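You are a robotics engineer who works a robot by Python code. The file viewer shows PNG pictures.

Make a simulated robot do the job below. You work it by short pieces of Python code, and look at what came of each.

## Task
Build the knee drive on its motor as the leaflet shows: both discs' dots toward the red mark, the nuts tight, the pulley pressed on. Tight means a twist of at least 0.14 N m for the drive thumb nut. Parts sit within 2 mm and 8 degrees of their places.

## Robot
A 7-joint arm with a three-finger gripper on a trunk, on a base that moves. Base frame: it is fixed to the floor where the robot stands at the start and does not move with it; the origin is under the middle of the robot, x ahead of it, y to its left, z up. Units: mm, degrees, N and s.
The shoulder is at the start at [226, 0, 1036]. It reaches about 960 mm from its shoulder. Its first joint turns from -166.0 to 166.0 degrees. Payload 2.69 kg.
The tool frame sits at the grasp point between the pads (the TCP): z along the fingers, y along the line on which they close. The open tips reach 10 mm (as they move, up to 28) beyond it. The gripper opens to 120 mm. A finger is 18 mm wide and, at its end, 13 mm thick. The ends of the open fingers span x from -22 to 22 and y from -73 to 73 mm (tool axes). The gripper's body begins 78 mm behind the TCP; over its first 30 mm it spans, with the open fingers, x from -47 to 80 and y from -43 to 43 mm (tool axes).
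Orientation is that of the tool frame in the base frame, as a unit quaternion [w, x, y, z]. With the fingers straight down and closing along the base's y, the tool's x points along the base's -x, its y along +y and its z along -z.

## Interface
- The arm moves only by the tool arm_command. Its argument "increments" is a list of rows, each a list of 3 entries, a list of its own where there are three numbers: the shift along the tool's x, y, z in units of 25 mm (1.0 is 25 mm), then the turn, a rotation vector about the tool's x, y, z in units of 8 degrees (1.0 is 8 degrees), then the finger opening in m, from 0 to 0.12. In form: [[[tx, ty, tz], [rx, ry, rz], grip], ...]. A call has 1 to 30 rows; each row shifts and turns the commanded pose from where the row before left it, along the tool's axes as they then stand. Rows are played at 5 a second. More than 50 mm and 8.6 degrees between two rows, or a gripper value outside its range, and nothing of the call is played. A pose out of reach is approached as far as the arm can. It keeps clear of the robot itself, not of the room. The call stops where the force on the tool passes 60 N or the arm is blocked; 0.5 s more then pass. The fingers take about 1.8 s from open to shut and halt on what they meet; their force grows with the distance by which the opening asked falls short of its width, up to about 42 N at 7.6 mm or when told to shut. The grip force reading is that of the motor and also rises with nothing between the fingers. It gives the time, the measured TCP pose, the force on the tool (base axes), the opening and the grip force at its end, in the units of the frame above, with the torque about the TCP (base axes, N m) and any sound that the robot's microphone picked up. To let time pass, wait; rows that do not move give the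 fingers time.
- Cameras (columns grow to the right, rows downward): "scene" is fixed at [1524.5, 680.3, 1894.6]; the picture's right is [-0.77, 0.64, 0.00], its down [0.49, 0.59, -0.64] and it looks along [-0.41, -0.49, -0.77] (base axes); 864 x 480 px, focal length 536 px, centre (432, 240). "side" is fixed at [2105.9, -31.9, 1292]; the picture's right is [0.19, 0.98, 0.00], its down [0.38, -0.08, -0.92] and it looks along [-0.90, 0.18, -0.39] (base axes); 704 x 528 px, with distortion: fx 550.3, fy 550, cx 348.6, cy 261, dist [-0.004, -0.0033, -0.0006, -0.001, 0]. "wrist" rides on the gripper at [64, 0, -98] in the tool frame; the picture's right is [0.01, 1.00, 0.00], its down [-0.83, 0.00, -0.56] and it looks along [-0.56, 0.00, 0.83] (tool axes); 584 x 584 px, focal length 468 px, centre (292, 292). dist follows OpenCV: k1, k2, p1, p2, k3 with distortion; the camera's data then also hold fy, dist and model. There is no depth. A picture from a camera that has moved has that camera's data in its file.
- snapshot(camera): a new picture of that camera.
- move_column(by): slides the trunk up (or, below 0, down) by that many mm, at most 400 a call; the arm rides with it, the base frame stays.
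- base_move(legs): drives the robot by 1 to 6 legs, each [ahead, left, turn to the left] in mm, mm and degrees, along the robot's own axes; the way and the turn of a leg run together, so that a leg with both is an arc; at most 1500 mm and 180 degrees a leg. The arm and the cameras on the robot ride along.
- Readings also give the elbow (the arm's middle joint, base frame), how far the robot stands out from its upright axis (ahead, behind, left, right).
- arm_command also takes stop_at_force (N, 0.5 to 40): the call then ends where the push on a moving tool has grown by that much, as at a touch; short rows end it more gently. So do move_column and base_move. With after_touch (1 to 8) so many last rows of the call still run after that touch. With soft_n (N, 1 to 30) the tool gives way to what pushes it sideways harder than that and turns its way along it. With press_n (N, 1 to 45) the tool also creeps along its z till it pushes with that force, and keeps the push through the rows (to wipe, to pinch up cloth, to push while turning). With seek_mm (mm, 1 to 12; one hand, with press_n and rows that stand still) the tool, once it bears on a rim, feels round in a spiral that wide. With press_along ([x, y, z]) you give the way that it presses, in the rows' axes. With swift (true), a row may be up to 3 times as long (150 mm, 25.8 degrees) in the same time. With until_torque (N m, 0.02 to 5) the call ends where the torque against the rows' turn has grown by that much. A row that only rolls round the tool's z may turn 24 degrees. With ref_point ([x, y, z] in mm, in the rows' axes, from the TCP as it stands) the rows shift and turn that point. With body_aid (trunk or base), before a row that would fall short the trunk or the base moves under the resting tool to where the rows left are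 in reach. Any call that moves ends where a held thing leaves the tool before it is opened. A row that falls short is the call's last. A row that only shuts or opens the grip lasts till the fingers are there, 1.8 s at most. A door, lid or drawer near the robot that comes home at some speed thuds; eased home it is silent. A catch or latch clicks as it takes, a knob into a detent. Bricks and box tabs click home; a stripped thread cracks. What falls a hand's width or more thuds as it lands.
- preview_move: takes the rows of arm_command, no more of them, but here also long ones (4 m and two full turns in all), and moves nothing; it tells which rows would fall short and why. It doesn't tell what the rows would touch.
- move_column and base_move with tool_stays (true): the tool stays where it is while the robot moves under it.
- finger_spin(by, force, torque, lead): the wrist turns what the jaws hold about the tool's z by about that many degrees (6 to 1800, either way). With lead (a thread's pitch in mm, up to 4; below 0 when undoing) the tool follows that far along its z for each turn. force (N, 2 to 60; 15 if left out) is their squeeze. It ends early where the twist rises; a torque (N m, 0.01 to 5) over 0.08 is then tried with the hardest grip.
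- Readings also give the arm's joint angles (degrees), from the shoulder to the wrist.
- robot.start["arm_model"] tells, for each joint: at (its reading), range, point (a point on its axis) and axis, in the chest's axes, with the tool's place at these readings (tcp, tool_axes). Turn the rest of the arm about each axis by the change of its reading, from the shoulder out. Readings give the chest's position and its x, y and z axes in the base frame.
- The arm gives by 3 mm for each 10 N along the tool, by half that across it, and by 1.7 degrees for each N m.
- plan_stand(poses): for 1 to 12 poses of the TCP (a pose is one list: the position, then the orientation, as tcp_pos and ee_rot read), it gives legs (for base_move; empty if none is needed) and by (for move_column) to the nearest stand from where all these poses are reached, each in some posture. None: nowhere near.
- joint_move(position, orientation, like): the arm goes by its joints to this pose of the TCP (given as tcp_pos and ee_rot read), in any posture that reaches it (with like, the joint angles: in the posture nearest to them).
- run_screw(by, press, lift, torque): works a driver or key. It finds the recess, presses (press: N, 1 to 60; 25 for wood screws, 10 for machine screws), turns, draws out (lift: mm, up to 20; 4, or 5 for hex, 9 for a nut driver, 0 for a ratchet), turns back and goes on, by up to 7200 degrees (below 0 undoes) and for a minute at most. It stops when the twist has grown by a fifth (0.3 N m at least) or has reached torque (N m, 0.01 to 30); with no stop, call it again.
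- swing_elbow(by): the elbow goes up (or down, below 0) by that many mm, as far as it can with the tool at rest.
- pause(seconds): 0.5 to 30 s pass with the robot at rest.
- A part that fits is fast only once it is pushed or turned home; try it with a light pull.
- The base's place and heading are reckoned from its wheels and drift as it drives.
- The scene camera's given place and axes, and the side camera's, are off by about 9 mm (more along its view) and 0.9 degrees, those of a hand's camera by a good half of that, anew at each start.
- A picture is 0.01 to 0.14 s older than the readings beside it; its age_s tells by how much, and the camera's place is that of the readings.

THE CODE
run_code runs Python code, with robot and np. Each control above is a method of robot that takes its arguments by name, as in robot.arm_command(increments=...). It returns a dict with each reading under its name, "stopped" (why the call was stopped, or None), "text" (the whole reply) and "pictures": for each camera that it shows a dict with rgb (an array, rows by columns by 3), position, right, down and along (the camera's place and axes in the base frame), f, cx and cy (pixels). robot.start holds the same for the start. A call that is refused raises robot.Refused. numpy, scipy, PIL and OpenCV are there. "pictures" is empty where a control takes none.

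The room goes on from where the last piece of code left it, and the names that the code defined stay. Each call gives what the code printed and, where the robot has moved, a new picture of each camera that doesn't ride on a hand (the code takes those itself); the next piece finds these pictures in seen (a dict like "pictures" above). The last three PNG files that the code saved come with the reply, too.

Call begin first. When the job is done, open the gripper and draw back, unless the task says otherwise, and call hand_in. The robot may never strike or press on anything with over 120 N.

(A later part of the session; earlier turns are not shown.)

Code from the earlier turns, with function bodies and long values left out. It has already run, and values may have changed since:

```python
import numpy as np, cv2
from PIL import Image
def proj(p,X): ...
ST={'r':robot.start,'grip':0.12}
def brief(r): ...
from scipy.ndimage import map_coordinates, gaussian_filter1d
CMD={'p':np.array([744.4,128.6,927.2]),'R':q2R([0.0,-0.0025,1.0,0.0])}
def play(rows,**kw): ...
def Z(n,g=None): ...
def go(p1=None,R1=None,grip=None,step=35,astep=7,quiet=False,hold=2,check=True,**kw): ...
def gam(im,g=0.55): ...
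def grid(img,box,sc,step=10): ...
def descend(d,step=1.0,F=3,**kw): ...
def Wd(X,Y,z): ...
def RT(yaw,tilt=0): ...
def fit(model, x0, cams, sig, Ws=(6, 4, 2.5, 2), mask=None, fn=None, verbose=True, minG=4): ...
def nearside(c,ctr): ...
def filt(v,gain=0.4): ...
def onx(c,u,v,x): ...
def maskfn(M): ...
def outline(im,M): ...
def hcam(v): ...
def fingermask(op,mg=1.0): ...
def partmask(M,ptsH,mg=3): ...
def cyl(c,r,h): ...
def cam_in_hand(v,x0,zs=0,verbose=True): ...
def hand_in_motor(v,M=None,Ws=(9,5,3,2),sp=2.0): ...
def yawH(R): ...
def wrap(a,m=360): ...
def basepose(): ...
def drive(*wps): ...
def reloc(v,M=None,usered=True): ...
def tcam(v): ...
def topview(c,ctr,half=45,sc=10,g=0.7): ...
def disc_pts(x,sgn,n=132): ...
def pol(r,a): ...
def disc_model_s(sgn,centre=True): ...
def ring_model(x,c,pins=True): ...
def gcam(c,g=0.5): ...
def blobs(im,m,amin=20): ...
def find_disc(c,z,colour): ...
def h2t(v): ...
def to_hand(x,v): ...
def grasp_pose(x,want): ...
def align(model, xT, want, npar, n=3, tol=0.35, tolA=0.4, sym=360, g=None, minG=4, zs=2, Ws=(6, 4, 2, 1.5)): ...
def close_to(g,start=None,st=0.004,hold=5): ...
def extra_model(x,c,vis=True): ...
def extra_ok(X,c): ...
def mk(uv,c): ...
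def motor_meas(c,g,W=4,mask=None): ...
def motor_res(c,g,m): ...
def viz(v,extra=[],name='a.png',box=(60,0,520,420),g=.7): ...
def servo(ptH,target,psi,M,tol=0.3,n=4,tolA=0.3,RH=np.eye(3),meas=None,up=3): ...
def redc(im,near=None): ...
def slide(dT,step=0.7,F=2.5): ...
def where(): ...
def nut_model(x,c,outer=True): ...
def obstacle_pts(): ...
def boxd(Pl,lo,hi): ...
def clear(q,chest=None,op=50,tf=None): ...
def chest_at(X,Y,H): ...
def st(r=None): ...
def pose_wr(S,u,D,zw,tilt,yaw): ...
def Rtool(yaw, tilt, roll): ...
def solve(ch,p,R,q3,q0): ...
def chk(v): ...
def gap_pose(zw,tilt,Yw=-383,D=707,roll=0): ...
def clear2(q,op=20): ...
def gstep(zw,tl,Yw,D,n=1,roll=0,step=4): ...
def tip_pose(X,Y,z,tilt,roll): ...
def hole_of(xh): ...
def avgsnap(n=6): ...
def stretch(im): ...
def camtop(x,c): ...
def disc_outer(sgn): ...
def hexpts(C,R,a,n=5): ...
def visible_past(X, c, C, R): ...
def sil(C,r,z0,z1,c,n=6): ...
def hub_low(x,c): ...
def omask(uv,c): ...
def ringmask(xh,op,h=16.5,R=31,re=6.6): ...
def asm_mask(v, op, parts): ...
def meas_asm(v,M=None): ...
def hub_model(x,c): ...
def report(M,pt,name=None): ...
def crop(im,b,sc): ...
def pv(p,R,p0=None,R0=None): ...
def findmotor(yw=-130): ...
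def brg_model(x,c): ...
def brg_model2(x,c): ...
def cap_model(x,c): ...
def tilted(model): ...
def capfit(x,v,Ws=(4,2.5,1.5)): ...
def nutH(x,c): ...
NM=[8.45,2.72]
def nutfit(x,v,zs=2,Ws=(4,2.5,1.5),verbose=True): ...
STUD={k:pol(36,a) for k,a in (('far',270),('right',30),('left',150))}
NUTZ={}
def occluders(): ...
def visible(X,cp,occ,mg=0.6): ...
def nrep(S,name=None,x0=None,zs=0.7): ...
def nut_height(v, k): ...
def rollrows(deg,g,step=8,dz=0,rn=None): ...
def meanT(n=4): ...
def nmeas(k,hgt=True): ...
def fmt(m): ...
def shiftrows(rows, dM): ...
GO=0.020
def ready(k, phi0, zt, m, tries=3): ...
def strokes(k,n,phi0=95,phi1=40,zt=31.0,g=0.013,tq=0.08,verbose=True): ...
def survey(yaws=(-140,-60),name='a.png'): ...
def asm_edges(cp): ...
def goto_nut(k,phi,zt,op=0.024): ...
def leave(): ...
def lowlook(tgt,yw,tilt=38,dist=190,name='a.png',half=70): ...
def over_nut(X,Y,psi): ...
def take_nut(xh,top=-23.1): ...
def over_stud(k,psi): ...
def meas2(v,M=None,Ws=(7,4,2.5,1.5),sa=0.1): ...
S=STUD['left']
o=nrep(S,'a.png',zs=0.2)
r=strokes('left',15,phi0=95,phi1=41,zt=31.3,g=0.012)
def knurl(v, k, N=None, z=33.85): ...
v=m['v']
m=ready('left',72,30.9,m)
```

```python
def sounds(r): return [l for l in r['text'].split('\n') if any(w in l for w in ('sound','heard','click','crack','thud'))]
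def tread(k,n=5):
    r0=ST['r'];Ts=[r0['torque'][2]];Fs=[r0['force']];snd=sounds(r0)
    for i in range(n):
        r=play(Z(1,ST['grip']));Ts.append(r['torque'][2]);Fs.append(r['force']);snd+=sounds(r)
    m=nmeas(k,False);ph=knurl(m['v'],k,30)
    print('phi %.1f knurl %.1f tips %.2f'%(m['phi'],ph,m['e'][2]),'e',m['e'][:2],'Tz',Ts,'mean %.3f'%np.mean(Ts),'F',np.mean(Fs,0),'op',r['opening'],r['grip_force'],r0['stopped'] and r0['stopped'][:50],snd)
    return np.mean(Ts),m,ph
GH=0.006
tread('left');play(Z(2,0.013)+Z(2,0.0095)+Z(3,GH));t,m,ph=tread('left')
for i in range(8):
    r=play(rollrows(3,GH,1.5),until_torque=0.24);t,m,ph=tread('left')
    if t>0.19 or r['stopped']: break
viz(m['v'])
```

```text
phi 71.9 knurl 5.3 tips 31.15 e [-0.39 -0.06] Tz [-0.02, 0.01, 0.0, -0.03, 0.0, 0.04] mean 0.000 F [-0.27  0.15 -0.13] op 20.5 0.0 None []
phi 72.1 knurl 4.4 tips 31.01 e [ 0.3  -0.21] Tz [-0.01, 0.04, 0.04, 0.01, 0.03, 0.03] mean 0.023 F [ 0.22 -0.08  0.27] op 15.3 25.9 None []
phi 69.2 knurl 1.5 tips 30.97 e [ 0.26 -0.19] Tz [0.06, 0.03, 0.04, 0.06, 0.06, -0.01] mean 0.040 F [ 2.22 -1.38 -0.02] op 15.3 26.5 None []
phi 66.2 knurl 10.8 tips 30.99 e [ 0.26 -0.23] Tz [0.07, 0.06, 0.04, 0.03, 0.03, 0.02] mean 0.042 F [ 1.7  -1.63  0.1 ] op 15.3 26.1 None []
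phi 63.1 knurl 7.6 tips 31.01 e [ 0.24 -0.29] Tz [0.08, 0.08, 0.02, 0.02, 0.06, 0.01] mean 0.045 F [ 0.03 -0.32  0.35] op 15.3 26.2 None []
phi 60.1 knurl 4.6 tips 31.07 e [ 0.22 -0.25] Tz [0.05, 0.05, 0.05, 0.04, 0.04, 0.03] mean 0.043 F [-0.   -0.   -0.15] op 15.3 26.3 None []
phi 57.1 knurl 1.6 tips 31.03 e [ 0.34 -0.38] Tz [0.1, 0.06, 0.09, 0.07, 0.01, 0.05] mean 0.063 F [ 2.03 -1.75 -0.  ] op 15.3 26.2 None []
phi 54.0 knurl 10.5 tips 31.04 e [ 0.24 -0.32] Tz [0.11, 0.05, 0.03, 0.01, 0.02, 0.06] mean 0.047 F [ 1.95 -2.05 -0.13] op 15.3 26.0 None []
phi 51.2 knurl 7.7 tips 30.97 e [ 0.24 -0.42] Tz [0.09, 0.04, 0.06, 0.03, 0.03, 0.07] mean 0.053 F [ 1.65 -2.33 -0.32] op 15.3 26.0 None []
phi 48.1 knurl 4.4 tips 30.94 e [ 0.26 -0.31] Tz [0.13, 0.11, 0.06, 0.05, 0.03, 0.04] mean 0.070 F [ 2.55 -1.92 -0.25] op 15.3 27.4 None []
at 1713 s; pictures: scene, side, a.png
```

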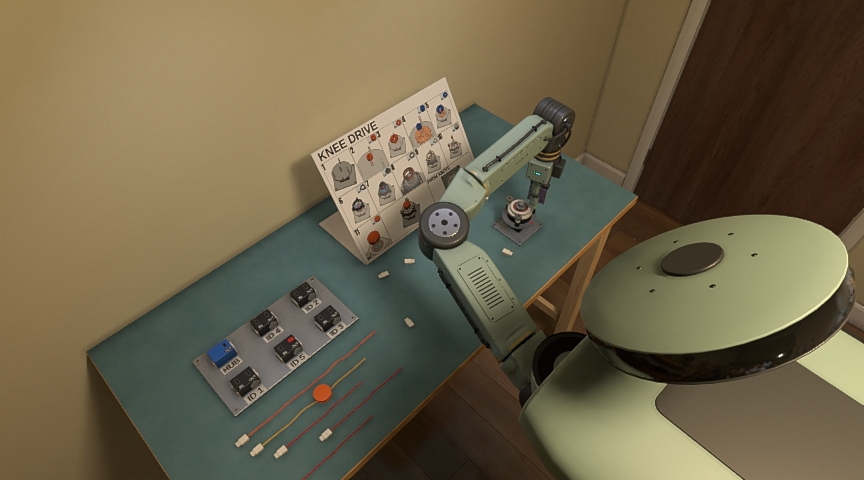

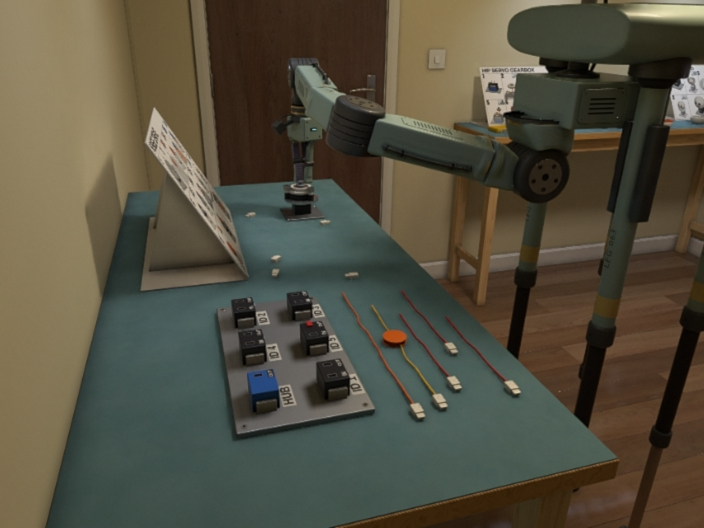

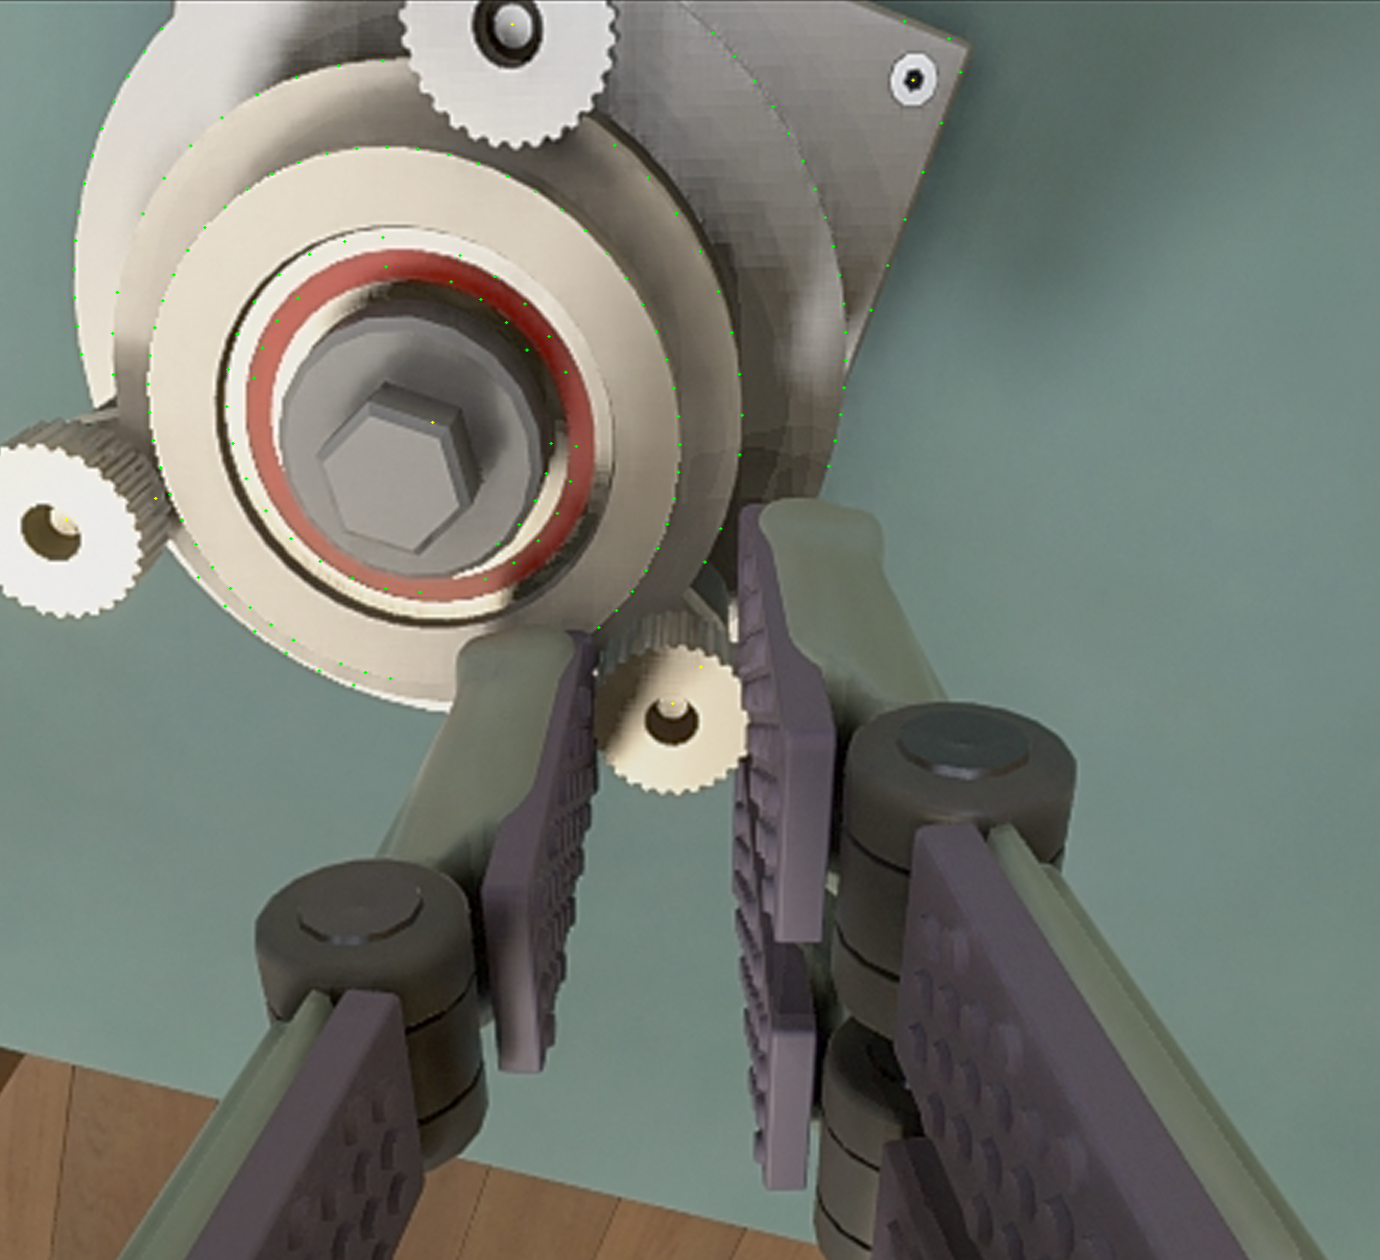

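```python
def tight_stroke(k,phi0,phi1,tq,step=2.0,zt=30.9):
    if ST['grip']<GO-1e-4: play(Z(1,0.012)+Z(1,0.0168)+Z(4,GO))
    m=nmeas(k,False);m=ready(k,phi0,zt,m);NUTZ[k]=33.85
    k0=knurl(m['v'],k,30);play(Z(6,0.0));t,m,k1=tread(k,2)
    r=play(rollrows(m['phi']-phi1,0.0,step),until_torque=tq);p0=m['phi'];t,m,k2=tread(k,3)
    print('  hand turned %.1f, knurl before grip %.1f, moved (mod 12) %.1f, slip (mod 12) %.1f'%(p0-m['phi'],k0,(k1-k2)%12,wrap(p0-m['phi']-(k1-k2),12)));return r,m
r,m=tight_stroke('left',85,42,0.2)
```

```text
phi 85.2 knurl 3.7 tips 30.69 e [ 0.31 -0.08] Tz [0.01, 0.0, 0.04] mean 0.017 F [ 1.43 -0.03  0.27] op 14.8 41.9 None []
phi 41.9 knurl 9.5 tips 30.66 e [ 0.16 -0.4 ] Tz [0.17, 0.12, 0.09, 0.03] mean 0.103 F [ 3.42 -1.55  0.07] op 14.8 42.3 None []
  hand turned 43.3, knurl before grip 4.5, moved (mod 12) 6.2, slip (mod 12) 1.1
at 1724 s; pictures: scene, side
```

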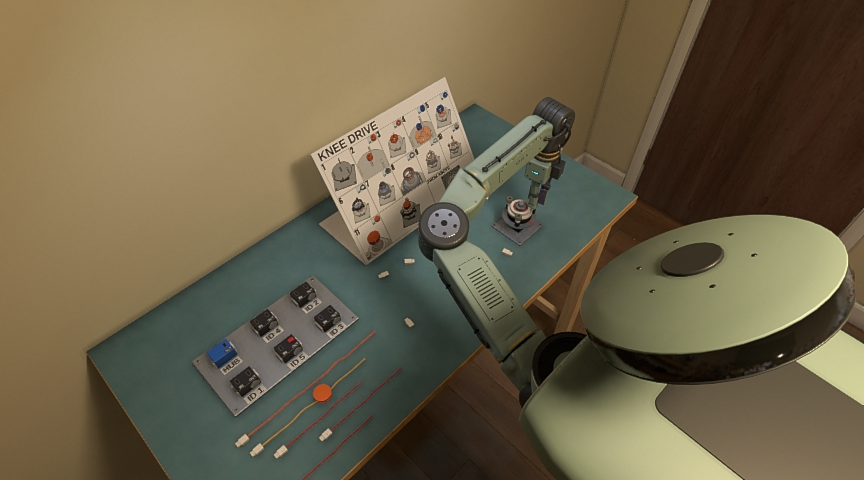

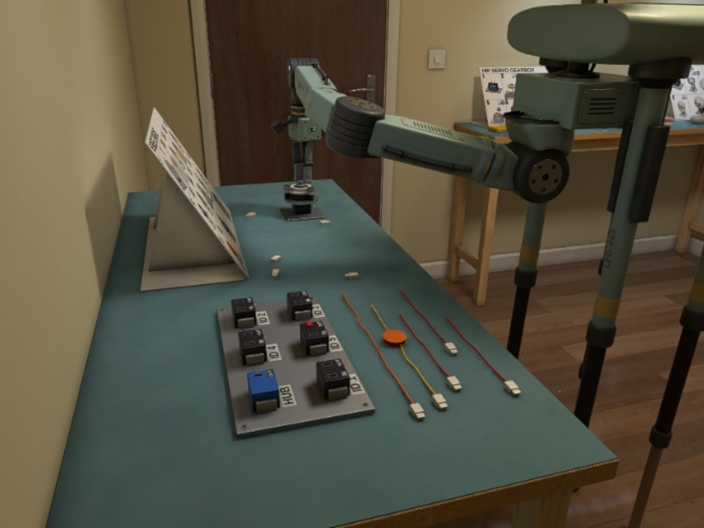

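```python
r,m=tight_stroke('left',75,42,0.2);print(r['text'].split('\n')[-2:])
```

```text
phi 74.9 knurl 9.6 tips 30.46 e [-0.28  0.2 ] Tz [-0.04, 0.02, 0.01] mean -0.003 F [-0.23 -0.1  -0.07] op 15.8 41.8 None []
phi 46.7 knurl 0.9 tips 30.43 e [ 0.25 -0.42] Tz [-0.1, -0.08, -0.05, -0.03] mean -0.065 F [ 1.   -0.65  0.05] op 15.8 41.8 stopped in row 17: the torque grew by the amount a []
  hand turned 28.2, knurl before grip 9.4, moved (mod 12) 8.8, slip (mod 12) -4.6
['chest axes: [[0.0168, -0.9999, -0.0001], [0.9999, 0.0168, -0.0001], [0.0001, -0.0001, 1.0]]', 'stopped in row 17: the torque grew by the amount asked; the commanded pose is now the measured one']
at 1737 s; pictures: scene, side
```

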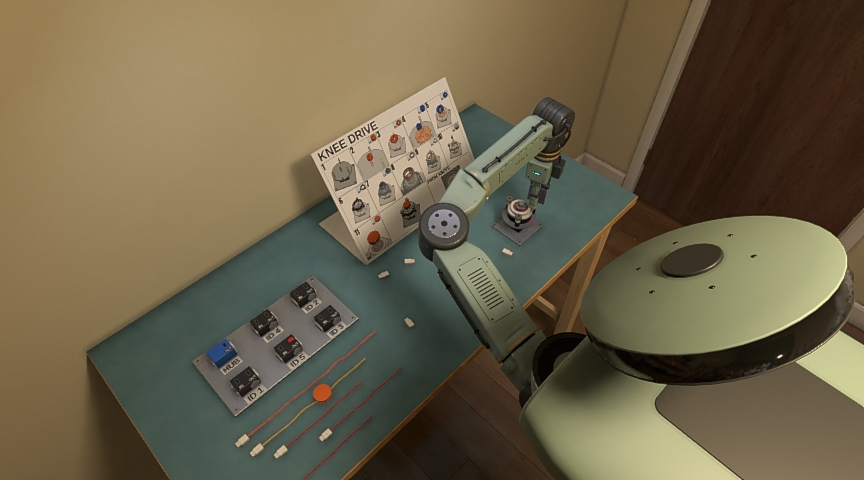

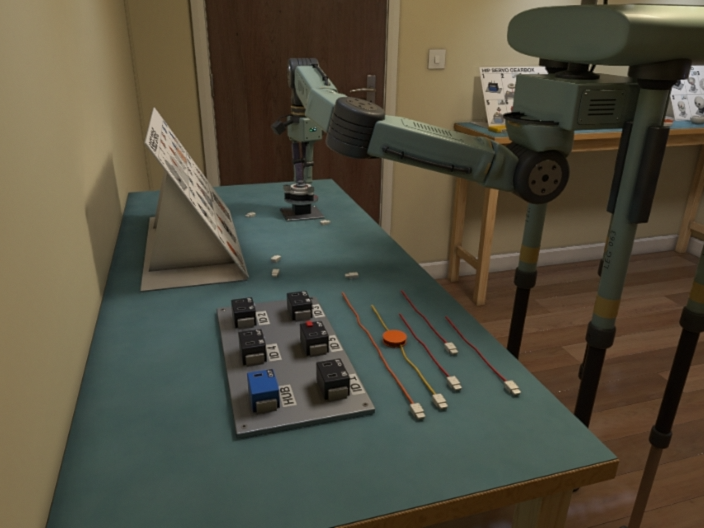

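```python
def probe(k,phi0,n=3,zt=30.9,d=3):
    play(Z(1,0.012)+Z(1,0.0168)+Z(4,GO));m=nmeas(k,False);m=ready(k,phi0,zt,m);NUTZ[k]=33.85
    play(Z(6,0.0));tread(k,1);o=[]
    for i in range(n):
        r=play(rollrows(d,0.0,1.5));o.append(r['torque'][2]);tread(k,2)
    print('first readings',o)
probe('left',66)
```

```text
phi 66.0 knurl 1.1 tips 31.09 e [ 0.2  -0.14] Tz [-0.03, -0.03] mean -0.030 F [-0.05  0.75 -0.6 ] op 15.2 42.1 None []
phi 63.2 knurl 0.8 tips 31.10 e [ 0.24 -0.21] Tz [0.17, 0.1, 0.03] mean 0.100 F [-0.07  0.03  0.03] op 15.2 42.1 None []
phi 60.4 knurl 0.5 tips 31.15 e [ 0.23 -0.25] Tz [0.17, 0.12, 0.08] mean 0.123 F [ 0.57 -0.07  0.53] op 15.2 42.3 None []
phi 57.1 knurl 9.6 tips 31.04 e [ 0.25 -0.29] Tz [0.19, 0.14, 0.07] mean 0.133 F [-0.   0.3 -0.2] op 15.2 42.0 None []
first readings [0.17, 0.17, 0.19]
at 1747 s; pictures: scene, side
```

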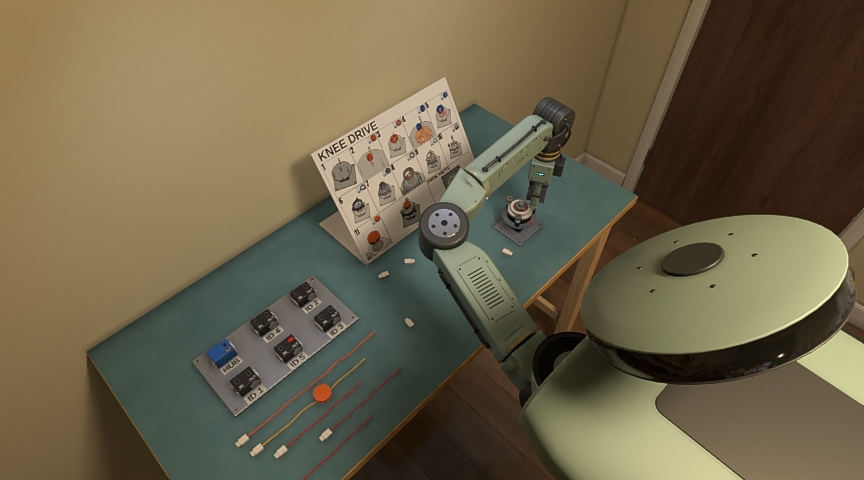

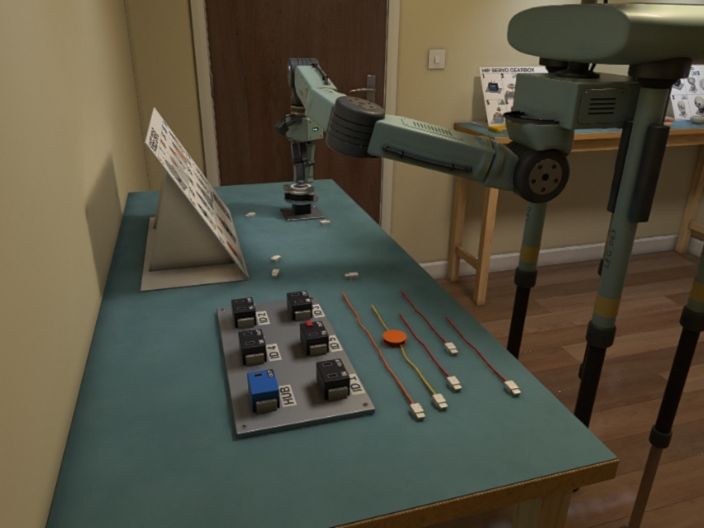

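```python
o=[]
for i in range(5):
    r=play(rollrows(3,0.0,1.5));o.append(r['torque'][2]);tread('left',2)
    if o[-1]>0.27: break
print(o)
```

```text
phi 54.3 knurl 7.0 tips 31.06 e [ 0.25 -0.32] Tz [0.17, 0.12, 0.05] mean 0.113 F [-0.1   0.4   0.07] op 15.2 41.7 None []
phi 51.3 knurl 4.3 tips 31.01 e [ 0.23 -0.33] Tz [0.19, 0.12, 0.1] mean 0.137 F [ 0.17 -0.43  0.47] op 15.2 41.9 None []
phi 48.3 knurl 1.4 tips 30.94 e [ 0.2 -0.3] Tz [0.19, 0.13, 0.07] mean 0.130 F [0.03 0.5  0.07] op 15.2 42.4 None []
phi 45.3 knurl 10.6 tips 30.99 e [ 0.21 -0.39] Tz [0.22, 0.12, 0.1] mean 0.147 F [ 0.2  -0.1  -0.43] op 15.2 42.1 None []
phi 42.2 knurl 7.7 tips 31.00 e [ 0.18 -0.43] Tz [0.23, 0.13, 0.11] mean 0.157 F [ 0.37 -0.3  -0.07] op 15.2 41.7 None []
[0.17, 0.19, 0.19, 0.22, 0.23]
at 1754 s; pictures: scene, side
```

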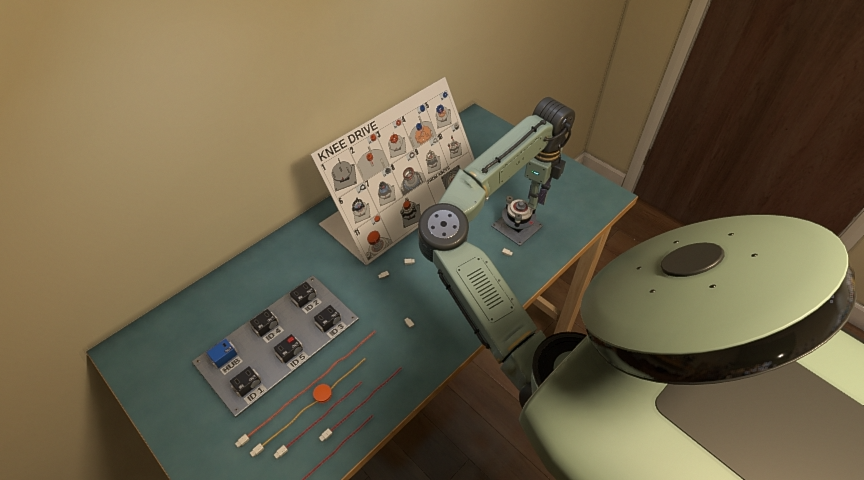

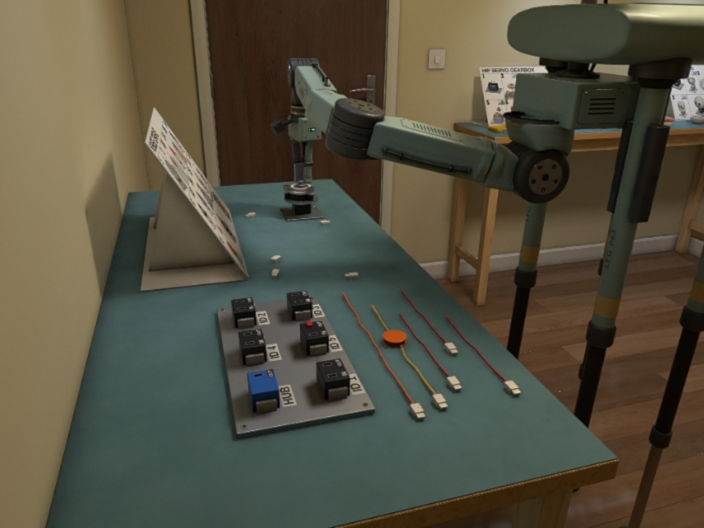

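```python
def leave():
    play(Z(1,0.012)+Z(1,0.0168)+Z(4,0.021));go(CMD['p']+[0,0,10],step=2,check=False,stop_at_force=3,quiet=True);go(CMD['p']+[0,0,22],step=8,quiet=True)
def tighten(k,phi0,phi1,maxs=6):
    hist=[]
    for s in range(maxs):
        if ST['grip']<GO-1e-4: play(Z(1,0.012)+Z(1,0.0168)+Z(4,GO))
        m=nmeas(k,False);m=ready(k,phi0,30.9,m);NUTZ[k]=33.85
        play(Z(6,0.0));t,m,ph=tread(k,1);left=m['phi']-phi1
        while left>4:
            lvl=np.mean(hist[-3:]) if hist else 0
            d=min(left,10 if lvl<0.17 else 4)
            r=play(rollrows(d,0.0,2),until_torque=0.33);left-=d;hist.append(r['torque'][2]);t,m,ph=tread(k,2)
            if r['stopped'] or sounds(r): print('STOP');return hist
            if len(hist)>=3 and np.mean(hist[-3:])>=0.21: print(hist);return hist
    print(hist);return hist
leave();m=goto_nut('far',85,31.0);NUTZ['far']=33.85
h=tighten('far',85,42,4)
```

```text
0 err [ 0.15 -0.65  7.55] ang [-0.15 -0.09  0.15] (165, 168, 0.13, 'D') F [-1.4, 0.3, 0.0]
1 err [-0.01  0.02 -0.08] ang [-0.2  -0.17  0.1 ] (129, 154, 0.24, '') F [-0.5, 0.5, -1.0]
e [-0.1   0.06] tips 31.31 phi 85.1 nut 31.19 q (126, 150, 0.27, '') None
phi 84.6 knurl 0.6 tips 30.60 e [-0.33 -0.39] Tz [-0.05, -0.01] mean -0.030 F [-3.4   0.75  0.05] op 15.9 42.0 None []
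phi 75.0 knurl 11.4 tips 30.64 e [-0.21  0.73] Tz [0.09, 0.08, 0.01] mean 0.060 F [-1.53  2.6   0.23] op 15.2 41.7 None []
phi 65.1 knurl 3.4 tips 30.56 e [0.09 0.5 ] Tz [0.13, 0.04, 0.05] mean 0.073 F [-2.4  1.4  0.1] op 15.2 41.5 None []
phi 55.2 knurl 6.6 tips 30.46 e [0.17 0.46] Tz [0.14, 0.11, 0.04] mean 0.097 F [-2.5   2.1  -0.33] op 15.2 42.7 None []
phi 45.0 knurl 9.1 tips 30.49 e [0.32 0.46] Tz [0.17, 0.07, 0.1] mean 0.113 F [-2.4   2.47  0.43] op 15.2 41.9 None []
phi 85.0 knurl 9.0 tips 30.58 e [-0.09  0.1 ] Tz [0.0, 0.01] mean 0.005 F [-1.8   1.8   0.05] op 15.6 41.9 None []
phi 75.2 knurl 3.0 tips 30.58 e [-0.1  0.5] Tz [0.16, 0.1, 0.05] mean 0.103 F [-2.2  2.   0.2] op 15.3 42.2 None []
phi 65.3 knurl 6.4 tips 30.57 e [0.1  0.52] Tz [0.17, 0.11, 0.09] mean 0.123 F [-0.2  4.   0.2] op 15.3 42.0 None []
phi 55.3 knurl 8.8 tips 30.51 e [0.19 0.51] Tz [0.16, 0.12, 0.08] mean 0.120 F [ 0.17  4.13 -0.27] op 15.3 41.9 None []
phi 45.2 knurl 11.1 tips 30.50 e [0.27 0.47] Tz [0.18, 0.07, 0.06] mean 0.103 F [-0.47  4.77 -0.4 ] op 15.3 41.5 None []
phi 84.7 knurl 11.5 tips 30.49 e [-0.16  0.29] Tz [-0.04, 0.02] mean -0.010 F [-0.35  1.9  -0.05] op 15.1 41.3 None []
phi 80.6 knurl 9.2 tips 30.50 e [-0.16  0.53] Tz [0.19, 0.14, 0.09] mean 0.140 F [-2.53  2.5  -0.4 ] op 15.1 42.0 None []
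phi 76.7 knurl 5.5 tips 30.55 e [-0.06  0.54] Tz [0.22, 0.11, 0.09] mean 0.140 F [-2.9  2.8 -0.3] op 15.1 41.8 None []
phi 72.8 knurl 1.9 tips 30.50 e [-0.02  0.54] Tz [0.17, 0.14, 0.04] mean 0.117 F [-0.97  4.13 -0.27] op 15.1 42.0 None []
phi 68.8 knurl 10.4 tips 30.53 e [-0.03  0.52] Tz [0.2, 0.15, 0.13] mean 0.160 F [-2.3   2.33  0.3 ] op 15.1 42.1 None []
phi 64.9 knurl 6.9 tips 30.51 e [0.08 0.56] Tz [0.21, 0.14, 0.08] mean 0.143 F [-2.    2.1   0.27] op 15.1 41.3 None []
phi 60.8 knurl 3.1 tips 30.53 e [0.15 0.56] Tz [0.2, 0.11, 0.13] mean 0.147 F [-0.73  5.    0.23] op 15.1 42.1 None []
phi 56.8 knurl 0.5 tips 30.48 e [0.17 0.52] Tz [0.19, 0.16, 0.09] mean 0.147 F [0.17 4.6  0.17] op 15.1 42.0 None []
phi 52.8 knurl 8.4 tips 30.43 e [0.19 0.51] Tz [0.26, 0.12, 0.07] mean 0.150 F [-0.17  4.43  0.07] op 15.1 41.5 None []
[0.09, 0.13, 0.14, 0.17, 0.16, 0.17, 0.16, 0.18, 0.19, 0.22, 0.17, 0.2, 0.21, 0.2, 0.19, 0.26]
at 1817 s; pictures: scene, side
```

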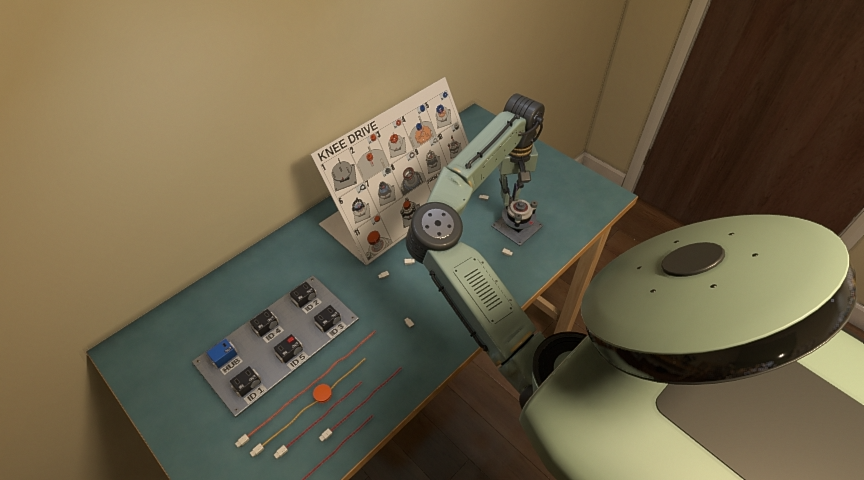

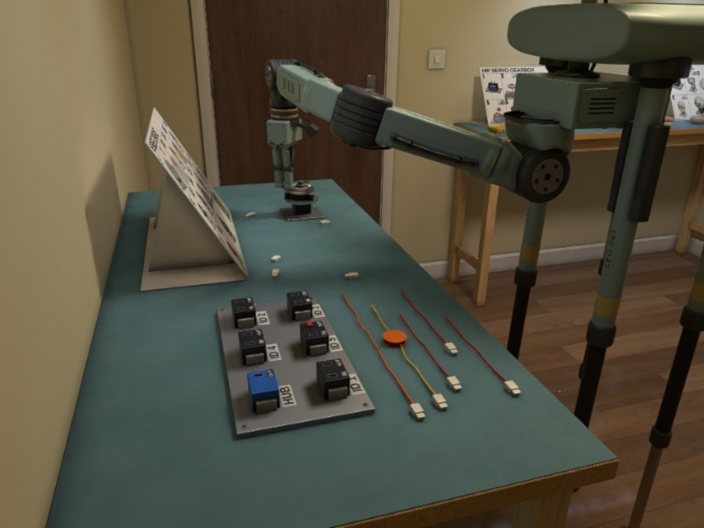

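```python
leave();m=goto_nut('right',-43,31.0);NUTZ['right']=33.85
h=tighten('right',-43,-86,4)
```

```text
0 err [ 0.6  -0.89  8.24] ang [ 0.13 -0.02 -0.12] (143, 145, 0.08, 'BC') F [0.4, 0.2, -0.6]
1 err [-0.04 -0.15  0.05] ang [ 0.16 -0.05 -0.09] (139, 142, 0.09, 'BC') F [0.1, 0.1, 0.9]
e [-0.02 -0.23] tips 30.94 phi -43.1 nut 33.72 q (127, 131, 0.08, 'BC') None
phi -43.1 knurl 4.8 tips 30.95 e [-0.12 -0.23] Tz [-0.04, 0.01] mean -0.015 F [-0.55  0.05 -0.45] op 16.2 41.9 None []
phi -52.7 knurl 0.5 tips 30.74 e [-0.12  0.39] Tz [0.05, 0.06, 0.03] mean 0.047 F [-0.07  0.43  0.  ] op 15.3 42.0 None []
phi -62.8 knurl 3.4 tips 30.53 e [-0.13  0.33] Tz [0.09, 0.1, -0.01] mean 0.060 F [ 2.17  1.33 -0.13] op 15.3 42.4 None []
phi -72.9 knurl 7.9 tips 30.82 e [0.12 0.47] Tz [0.07, 0.06, 0.04] mean 0.057 F [2.13 2.13 0.67] op 15.3 42.2 None []
phi -83.0 knurl 11.0 tips 30.93 e [0.3  0.41] Tz [0.08, 0.12, 0.02] mean 0.073 F [ 1.2   2.67 -0.07] op 15.3 41.8 None []
phi -42.8 knurl 10.2 tips 30.67 e [ 0.01 -0.46] Tz [-0.04, -0.02] mean -0.030 F [ 1.05 -0.45  0.1 ] op 15.9 41.7 None []
phi -52.6 knurl 6.9 tips 30.53 e [0.05 0.44] Tz [0.08, 0.09, 0.05] mean 0.073 F [0.73 4.43 0.03] op 15.2 41.5 None []
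phi -62.7 knurl 9.6 tips 30.29 e [-0.03  0.46] Tz [0.11, 0.09, 0.05] mean 0.083 F [1.2  3.5  0.27] op 15.2 41.7 None []
phi -72.8 knurl 12.0 tips 30.60 e [0.25 0.5 ] Tz [0.14, 0.16, 0.11] mean 0.137 F [ 1.9   3.03 -0.67] op 15.2 42.1 None []
phi -82.7 knurl 2.2 tips 30.60 e [0.37 0.46] Tz [0.18, 0.18, 0.11] mean 0.157 F [ 1.07  4.2  -0.27] op 15.2 42.0 None []
phi -43.1 knurl 2.5 tips 30.92 e [-0.    0.42] Tz [-0.02, -0.01] mean -0.015 F [-2.05  0.8  -0.15] op 15.3 41.9 None []
phi -52.9 knurl 6.5 tips 30.70 e [0.08 0.57] Tz [0.16, 0.12, 0.07] mean 0.117 F [-2.5   1.97 -0.17] op 15.3 41.4 None []
phi -62.8 knurl 10.1 tips 30.63 e [0.15 0.59] Tz [0.18, 0.1, 0.06] mean 0.113 F [-2.23  1.13  0.17] op 15.3 41.4 None []
phi -66.9 knurl 6.0 tips 30.73 e [0.21 0.57] Tz [0.17, 0.13, 0.09] mean 0.130 F [-0.2   0.37  0.1 ] op 15.3 41.5 None []
phi -70.9 knurl 2.6 tips 30.76 e [0.25 0.55] Tz [0.19, 0.09, 0.07] mean 0.117 F [-0.1   0.87 -0.27] op 15.3 41.5 None []
phi -75.0 knurl 10.6 tips 30.68 e [0.26 0.52] Tz [0.18, 0.12, 0.06] mean 0.120 F [ 0.2  -0.63  0.17] op 15.3 42.2 None []
phi -79.0 knurl 6.6 tips 30.71 e [0.31 0.5 ] Tz [0.2, 0.15, 0.06] mean 0.137 F [2.07 2.03 0.13] op 15.3 41.4 None []
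phi -82.7 knurl 3.1 tips 30.79 e [0.46 0.48] Tz [0.21, 0.12, 0.12] mean 0.150 F [1.13 4.23 0.13] op 15.3 42.0 None []
phi -42.9 knurl 3.2 tips 30.84 e [0.01 0.42] Tz [-0.02, -0.03] mean -0.025 F [0.4 0.2 0.4] op 15.3 41.9 None []
phi -46.9 knurl 1.4 tips 30.69 e [0.04 0.6 ] Tz [0.16, 0.15, 0.08] mean 0.130 F [ 2.4   2.57 -0.4 ] op 15.3 42.0 None []
phi -50.8 knurl 10.2 tips 30.64 e [0.07 0.6 ] Tz [0.17, 0.12, 0.12] mean 0.137 F [-0.3   0.4  -0.33] op 15.3 41.7 None []
phi -54.9 knurl 6.7 tips 30.64 e [0.11 0.59] Tz [0.19, 0.09, 0.11] mean 0.130 F [-0.27  1.17  0.27] op 15.3 42.1 None []
phi -58.8 knurl 3.2 tips 30.56 e [0.12 0.59] Tz [0.22, 0.2, 0.09] mean 0.170 F [-0.03  1.13  0.23] op 15.3 41.8 None []
phi -62.8 knurl 12.0 tips 30.45 e [0.11 0.59] Tz [0.25, 0.16, 0.09] mean 0.167 F [ 1.47  2.8  -0.17] op 15.3 41.9 None []
[0.05, 0.09, 0.07, 0.08, 0.08, 0.11, 0.14, 0.18, 0.16, 0.18, 0.17, 0.19, 0.18, 0.2, 0.21, 0.16, 0.17, 0.19, 0.22, 0.25]
at 1886 s; pictures: scene, side
```

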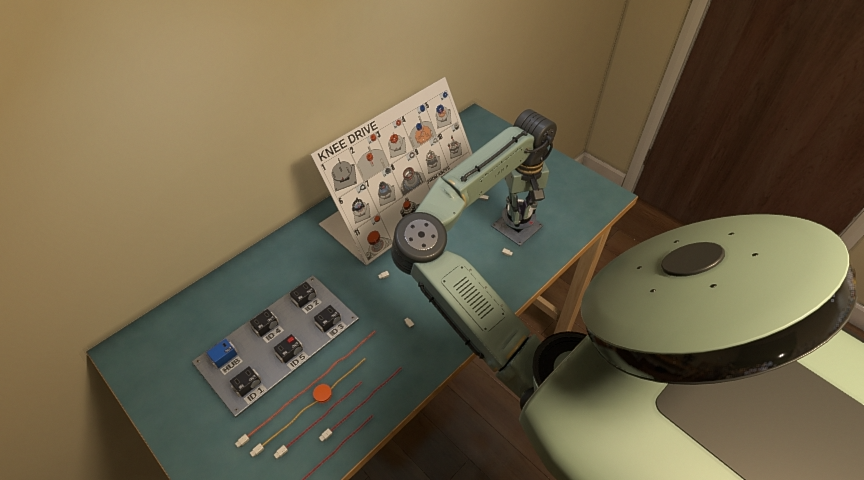

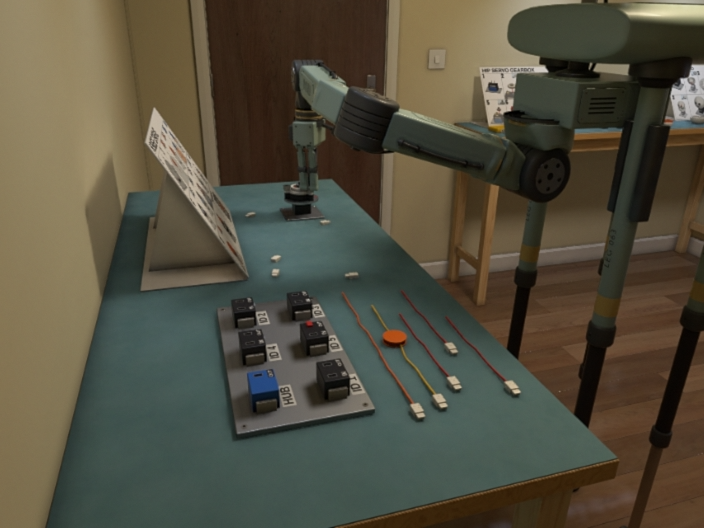

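```python
leave();m=goto_nut('left',66,31.0);NUTZ['left']=33.85
print(knurl(m['v'],'left',30))
play(Z(6,0.0));tread('left',1)
for i in range(3):
    r=play(rollrows(3,0.0,1.5));tread('left',2)
leave()
for k in NUTZ: NUTZ[k]=33.85
xc,xb,vs=survey((-170,-60))
print({k:[round(knurl(v,k,30),1) for v in vs] for k in NUTZ})
xh2=fit(hub_model,[0.1,-0.15,21,29.6,21.03,13.16,12.17,20.44,6.97],[gcam(v['c'],0.7) for v in vs],[1,1,0,5,0,0,0,0,0],minG=3,Ws=(2,1.5))
```

```text
0 err [ 0.9  -2.39  7.65] ang [ 0.03 -0.17 -0.05] (165, 189, 0.18, 'A') F [0.2, -0.2, 0.0]
1 err [-0.84 -0.58  0.59] ang [ 0.05 -0.03 -0.02] (179, 182, 0.14, 'A') F [0.1, 0.6, 0.2]
2 err [ 0.02  0.35 -0.29] ang [-0.   -0.2  -0.05] (151, 177, 0.2, 'A') F [0.1, 0.0, 0.4]
e [-0.07  0.43] tips 31.36 phi 66.0 nut 33.85 q (142, 169, 0.2, 'A') None
7.768132605908455
phi 65.9 knurl 8.0 tips 31.31 e [-0.3  0.3] Tz [-0.03, -0.01] mean -0.020 F [-1.5  -0.65 -0.2 ] op 16.0 42.1 None []
phi 63.1 knurl 8.1 tips 31.41 e [0.07 0.01] Tz [0.07, 0.08, 0.01] mean 0.053 F [ 0.5  -0.83 -0.1 ] op 16.0 42.0 None []
phi 60.3 knurl 7.9 tips 31.42 e [ 0.09 -0.12] Tz [0.22, 0.1, 0.06] mean 0.127 F [ 0.83 -0.93 -0.17] op 15.7 42.0 None []
phi 57.1 knurl 6.1 tips 31.32 e [ 0.23 -0.21] Tz [0.16, 0.08, 0.05] mean 0.097 F [ 1.93 -1.63 -0.23] op 15.7 42.0 None []
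(88, 90, 'CD')
(80, 85, 'AC')
fit [ 0.2  -0.28 21.71 31.78 31.03  6.56  2.72 24.98 18.72  7.98 -0.32  0.19] inl 262 / 333 of 384 med 0.24 px
fit [ 0.17 -0.19 27.69  0.   18.5  16.66 14.22 12.39 -0.15  0.45] inl 192 / 192 of 192 med 0.10 px
far [-0.05 -0.07 33.53]
right [ 0.02  0.01 33.65]
left [-0.02  0.02 33.54]
{'far': [np.float64(8.6), np.float64(8.3)], 'right': [np.float64(10.3), np.float64(0.3)], 'left': [np.float64(6.2), np.float64(5.6)]}
fit [ 0.19 -0.21 21.   29.39 21.03 13.16 12.17 20.44  6.97] inl 125 / 167 of 232 med 0.36 px
at 1920 s; pictures: scene, side, a.png
```

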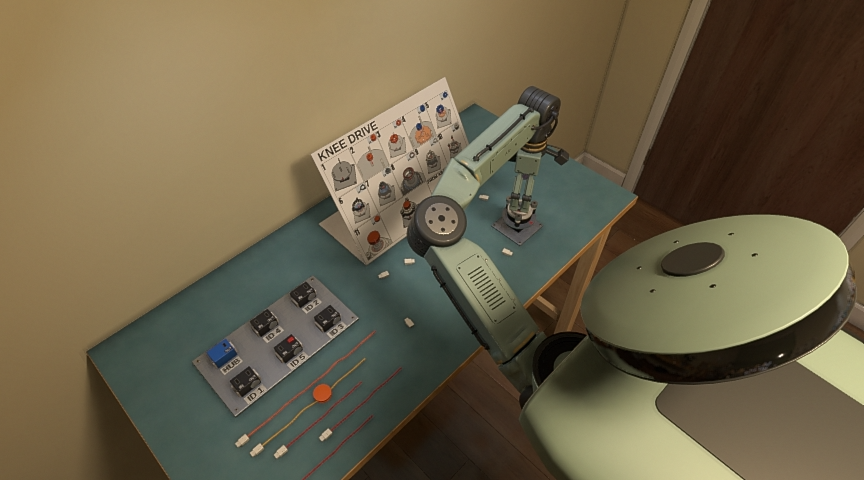

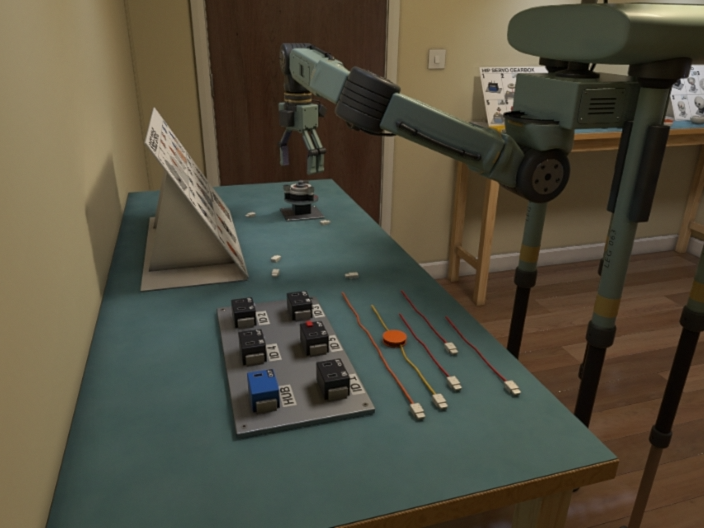

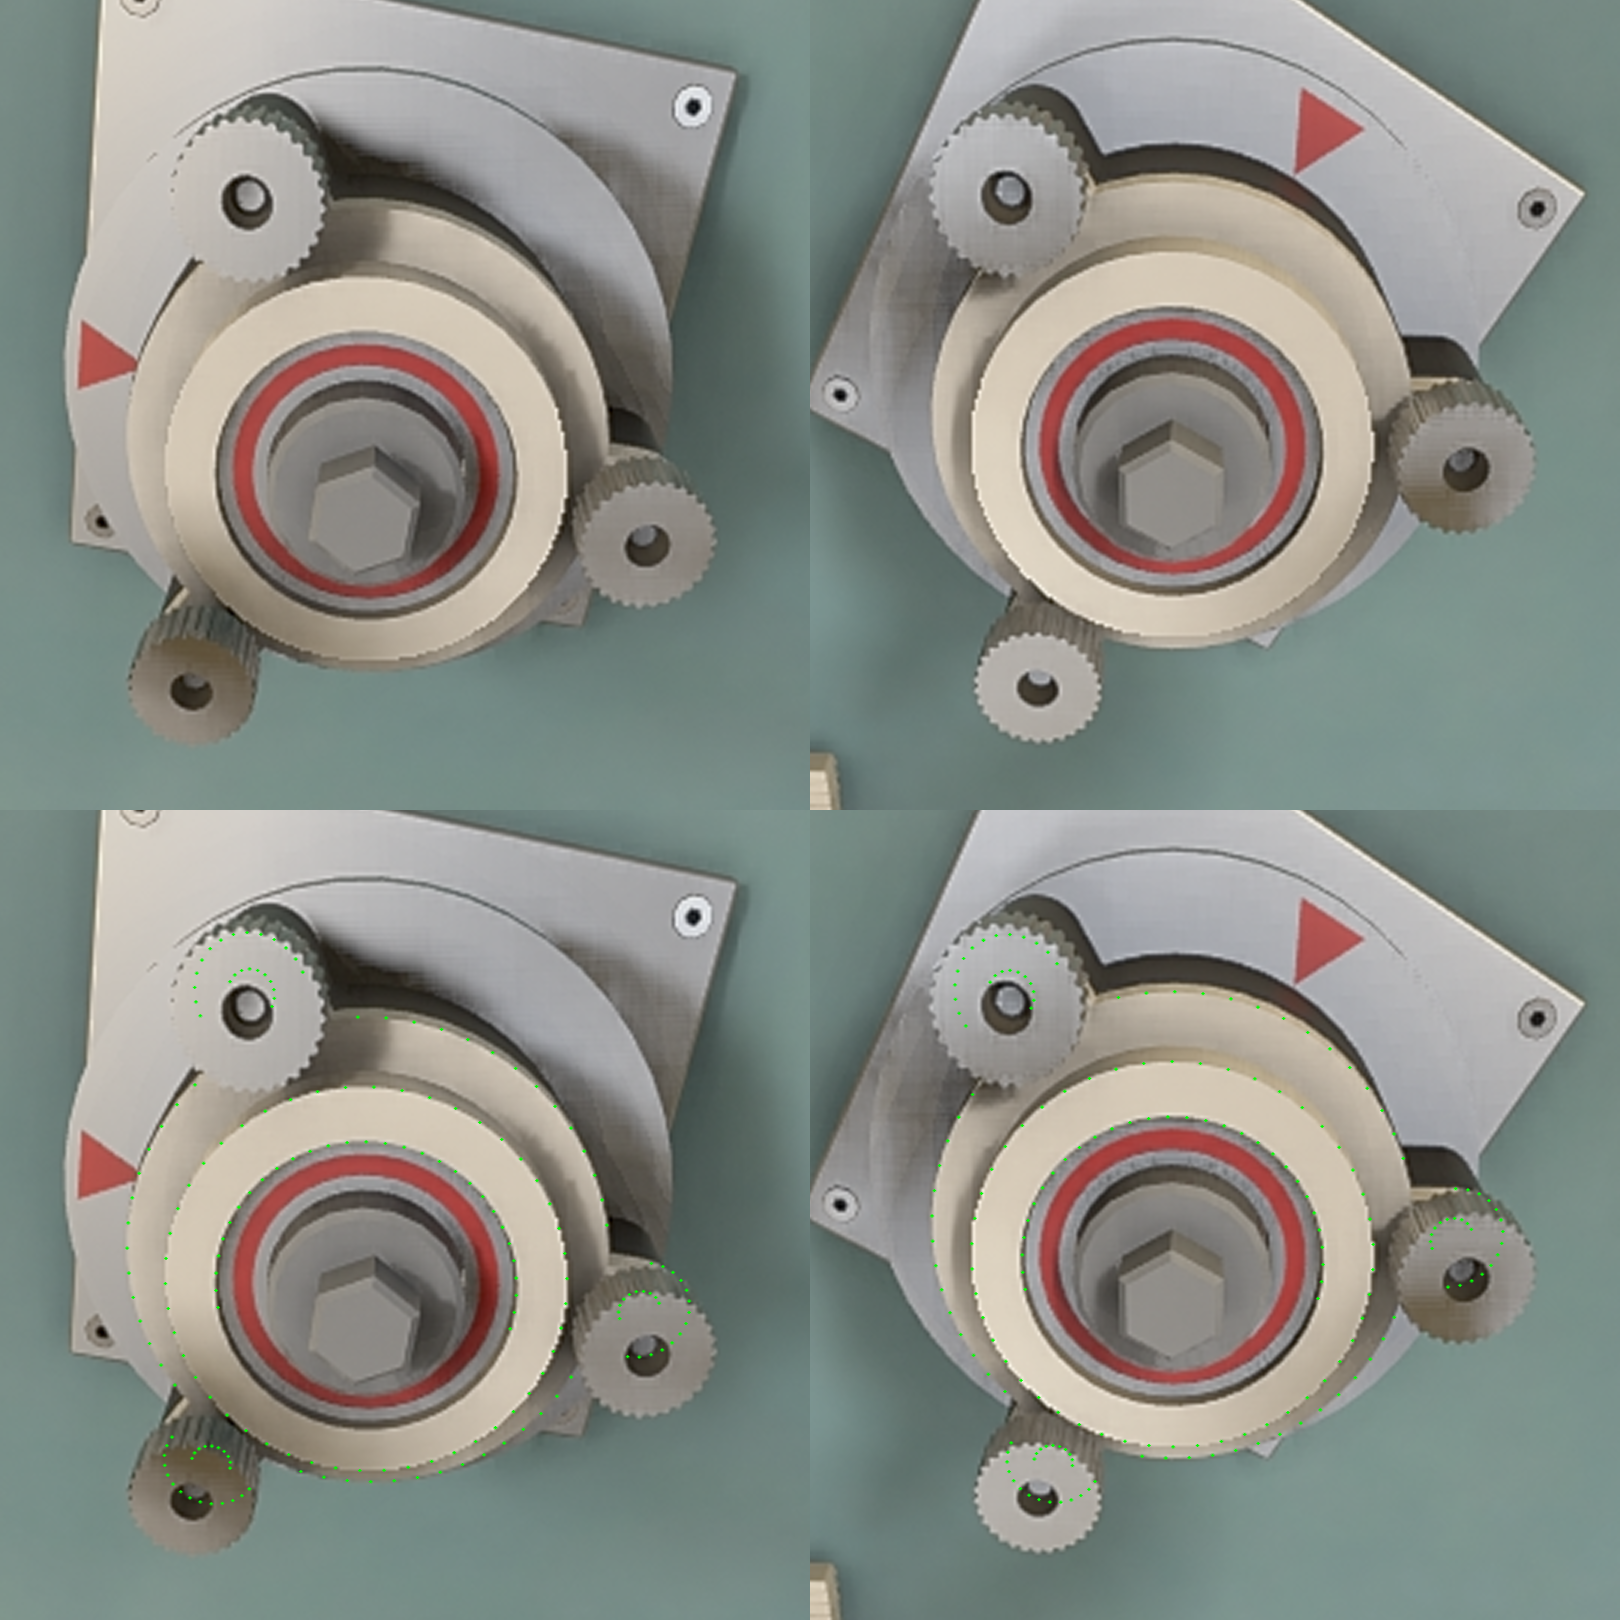

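```python
for k,z in (('far',33.55),('right',33.6),('left',33.55)): NUTZ[k]=z
CAPC=np.array([0.18,-0.25,21.8]);BRGC=np.array([0.17,-0.19,27.75]);CAPA=30
go(Wd(30,10,1005),RT(-60),quiet=True);go(Wd(350,20,1005),RT(-40),quiet=True,grip=0.08);go(Wd(600,8,990),RT(0),quiet=True)
PV=[]
for P_,yw in (((590,8,925),0),((638,8,930),-90),((680,8,925),-180)):
    go(Wd(*P_),RT(yw),quiet=True);v=avgsnap(4);filt(v,.3);PV.append(v)
pc=[tcam(v) for v in PV];o=[]
for c in pc:
    u=proj(c,[638,7.5,857]);o.append(grid(gam(c['rgb'],.7),(u[0]-55,u[1]-55,u[0]+55,u[1]+55),6))
h=min(x.shape[0] for x in o);Image.fromarray(np.hstack([x[:h,:650] for x in o])).save('a.png')
```

```text
at 1933 s; pictures: scene, side, a.png
```

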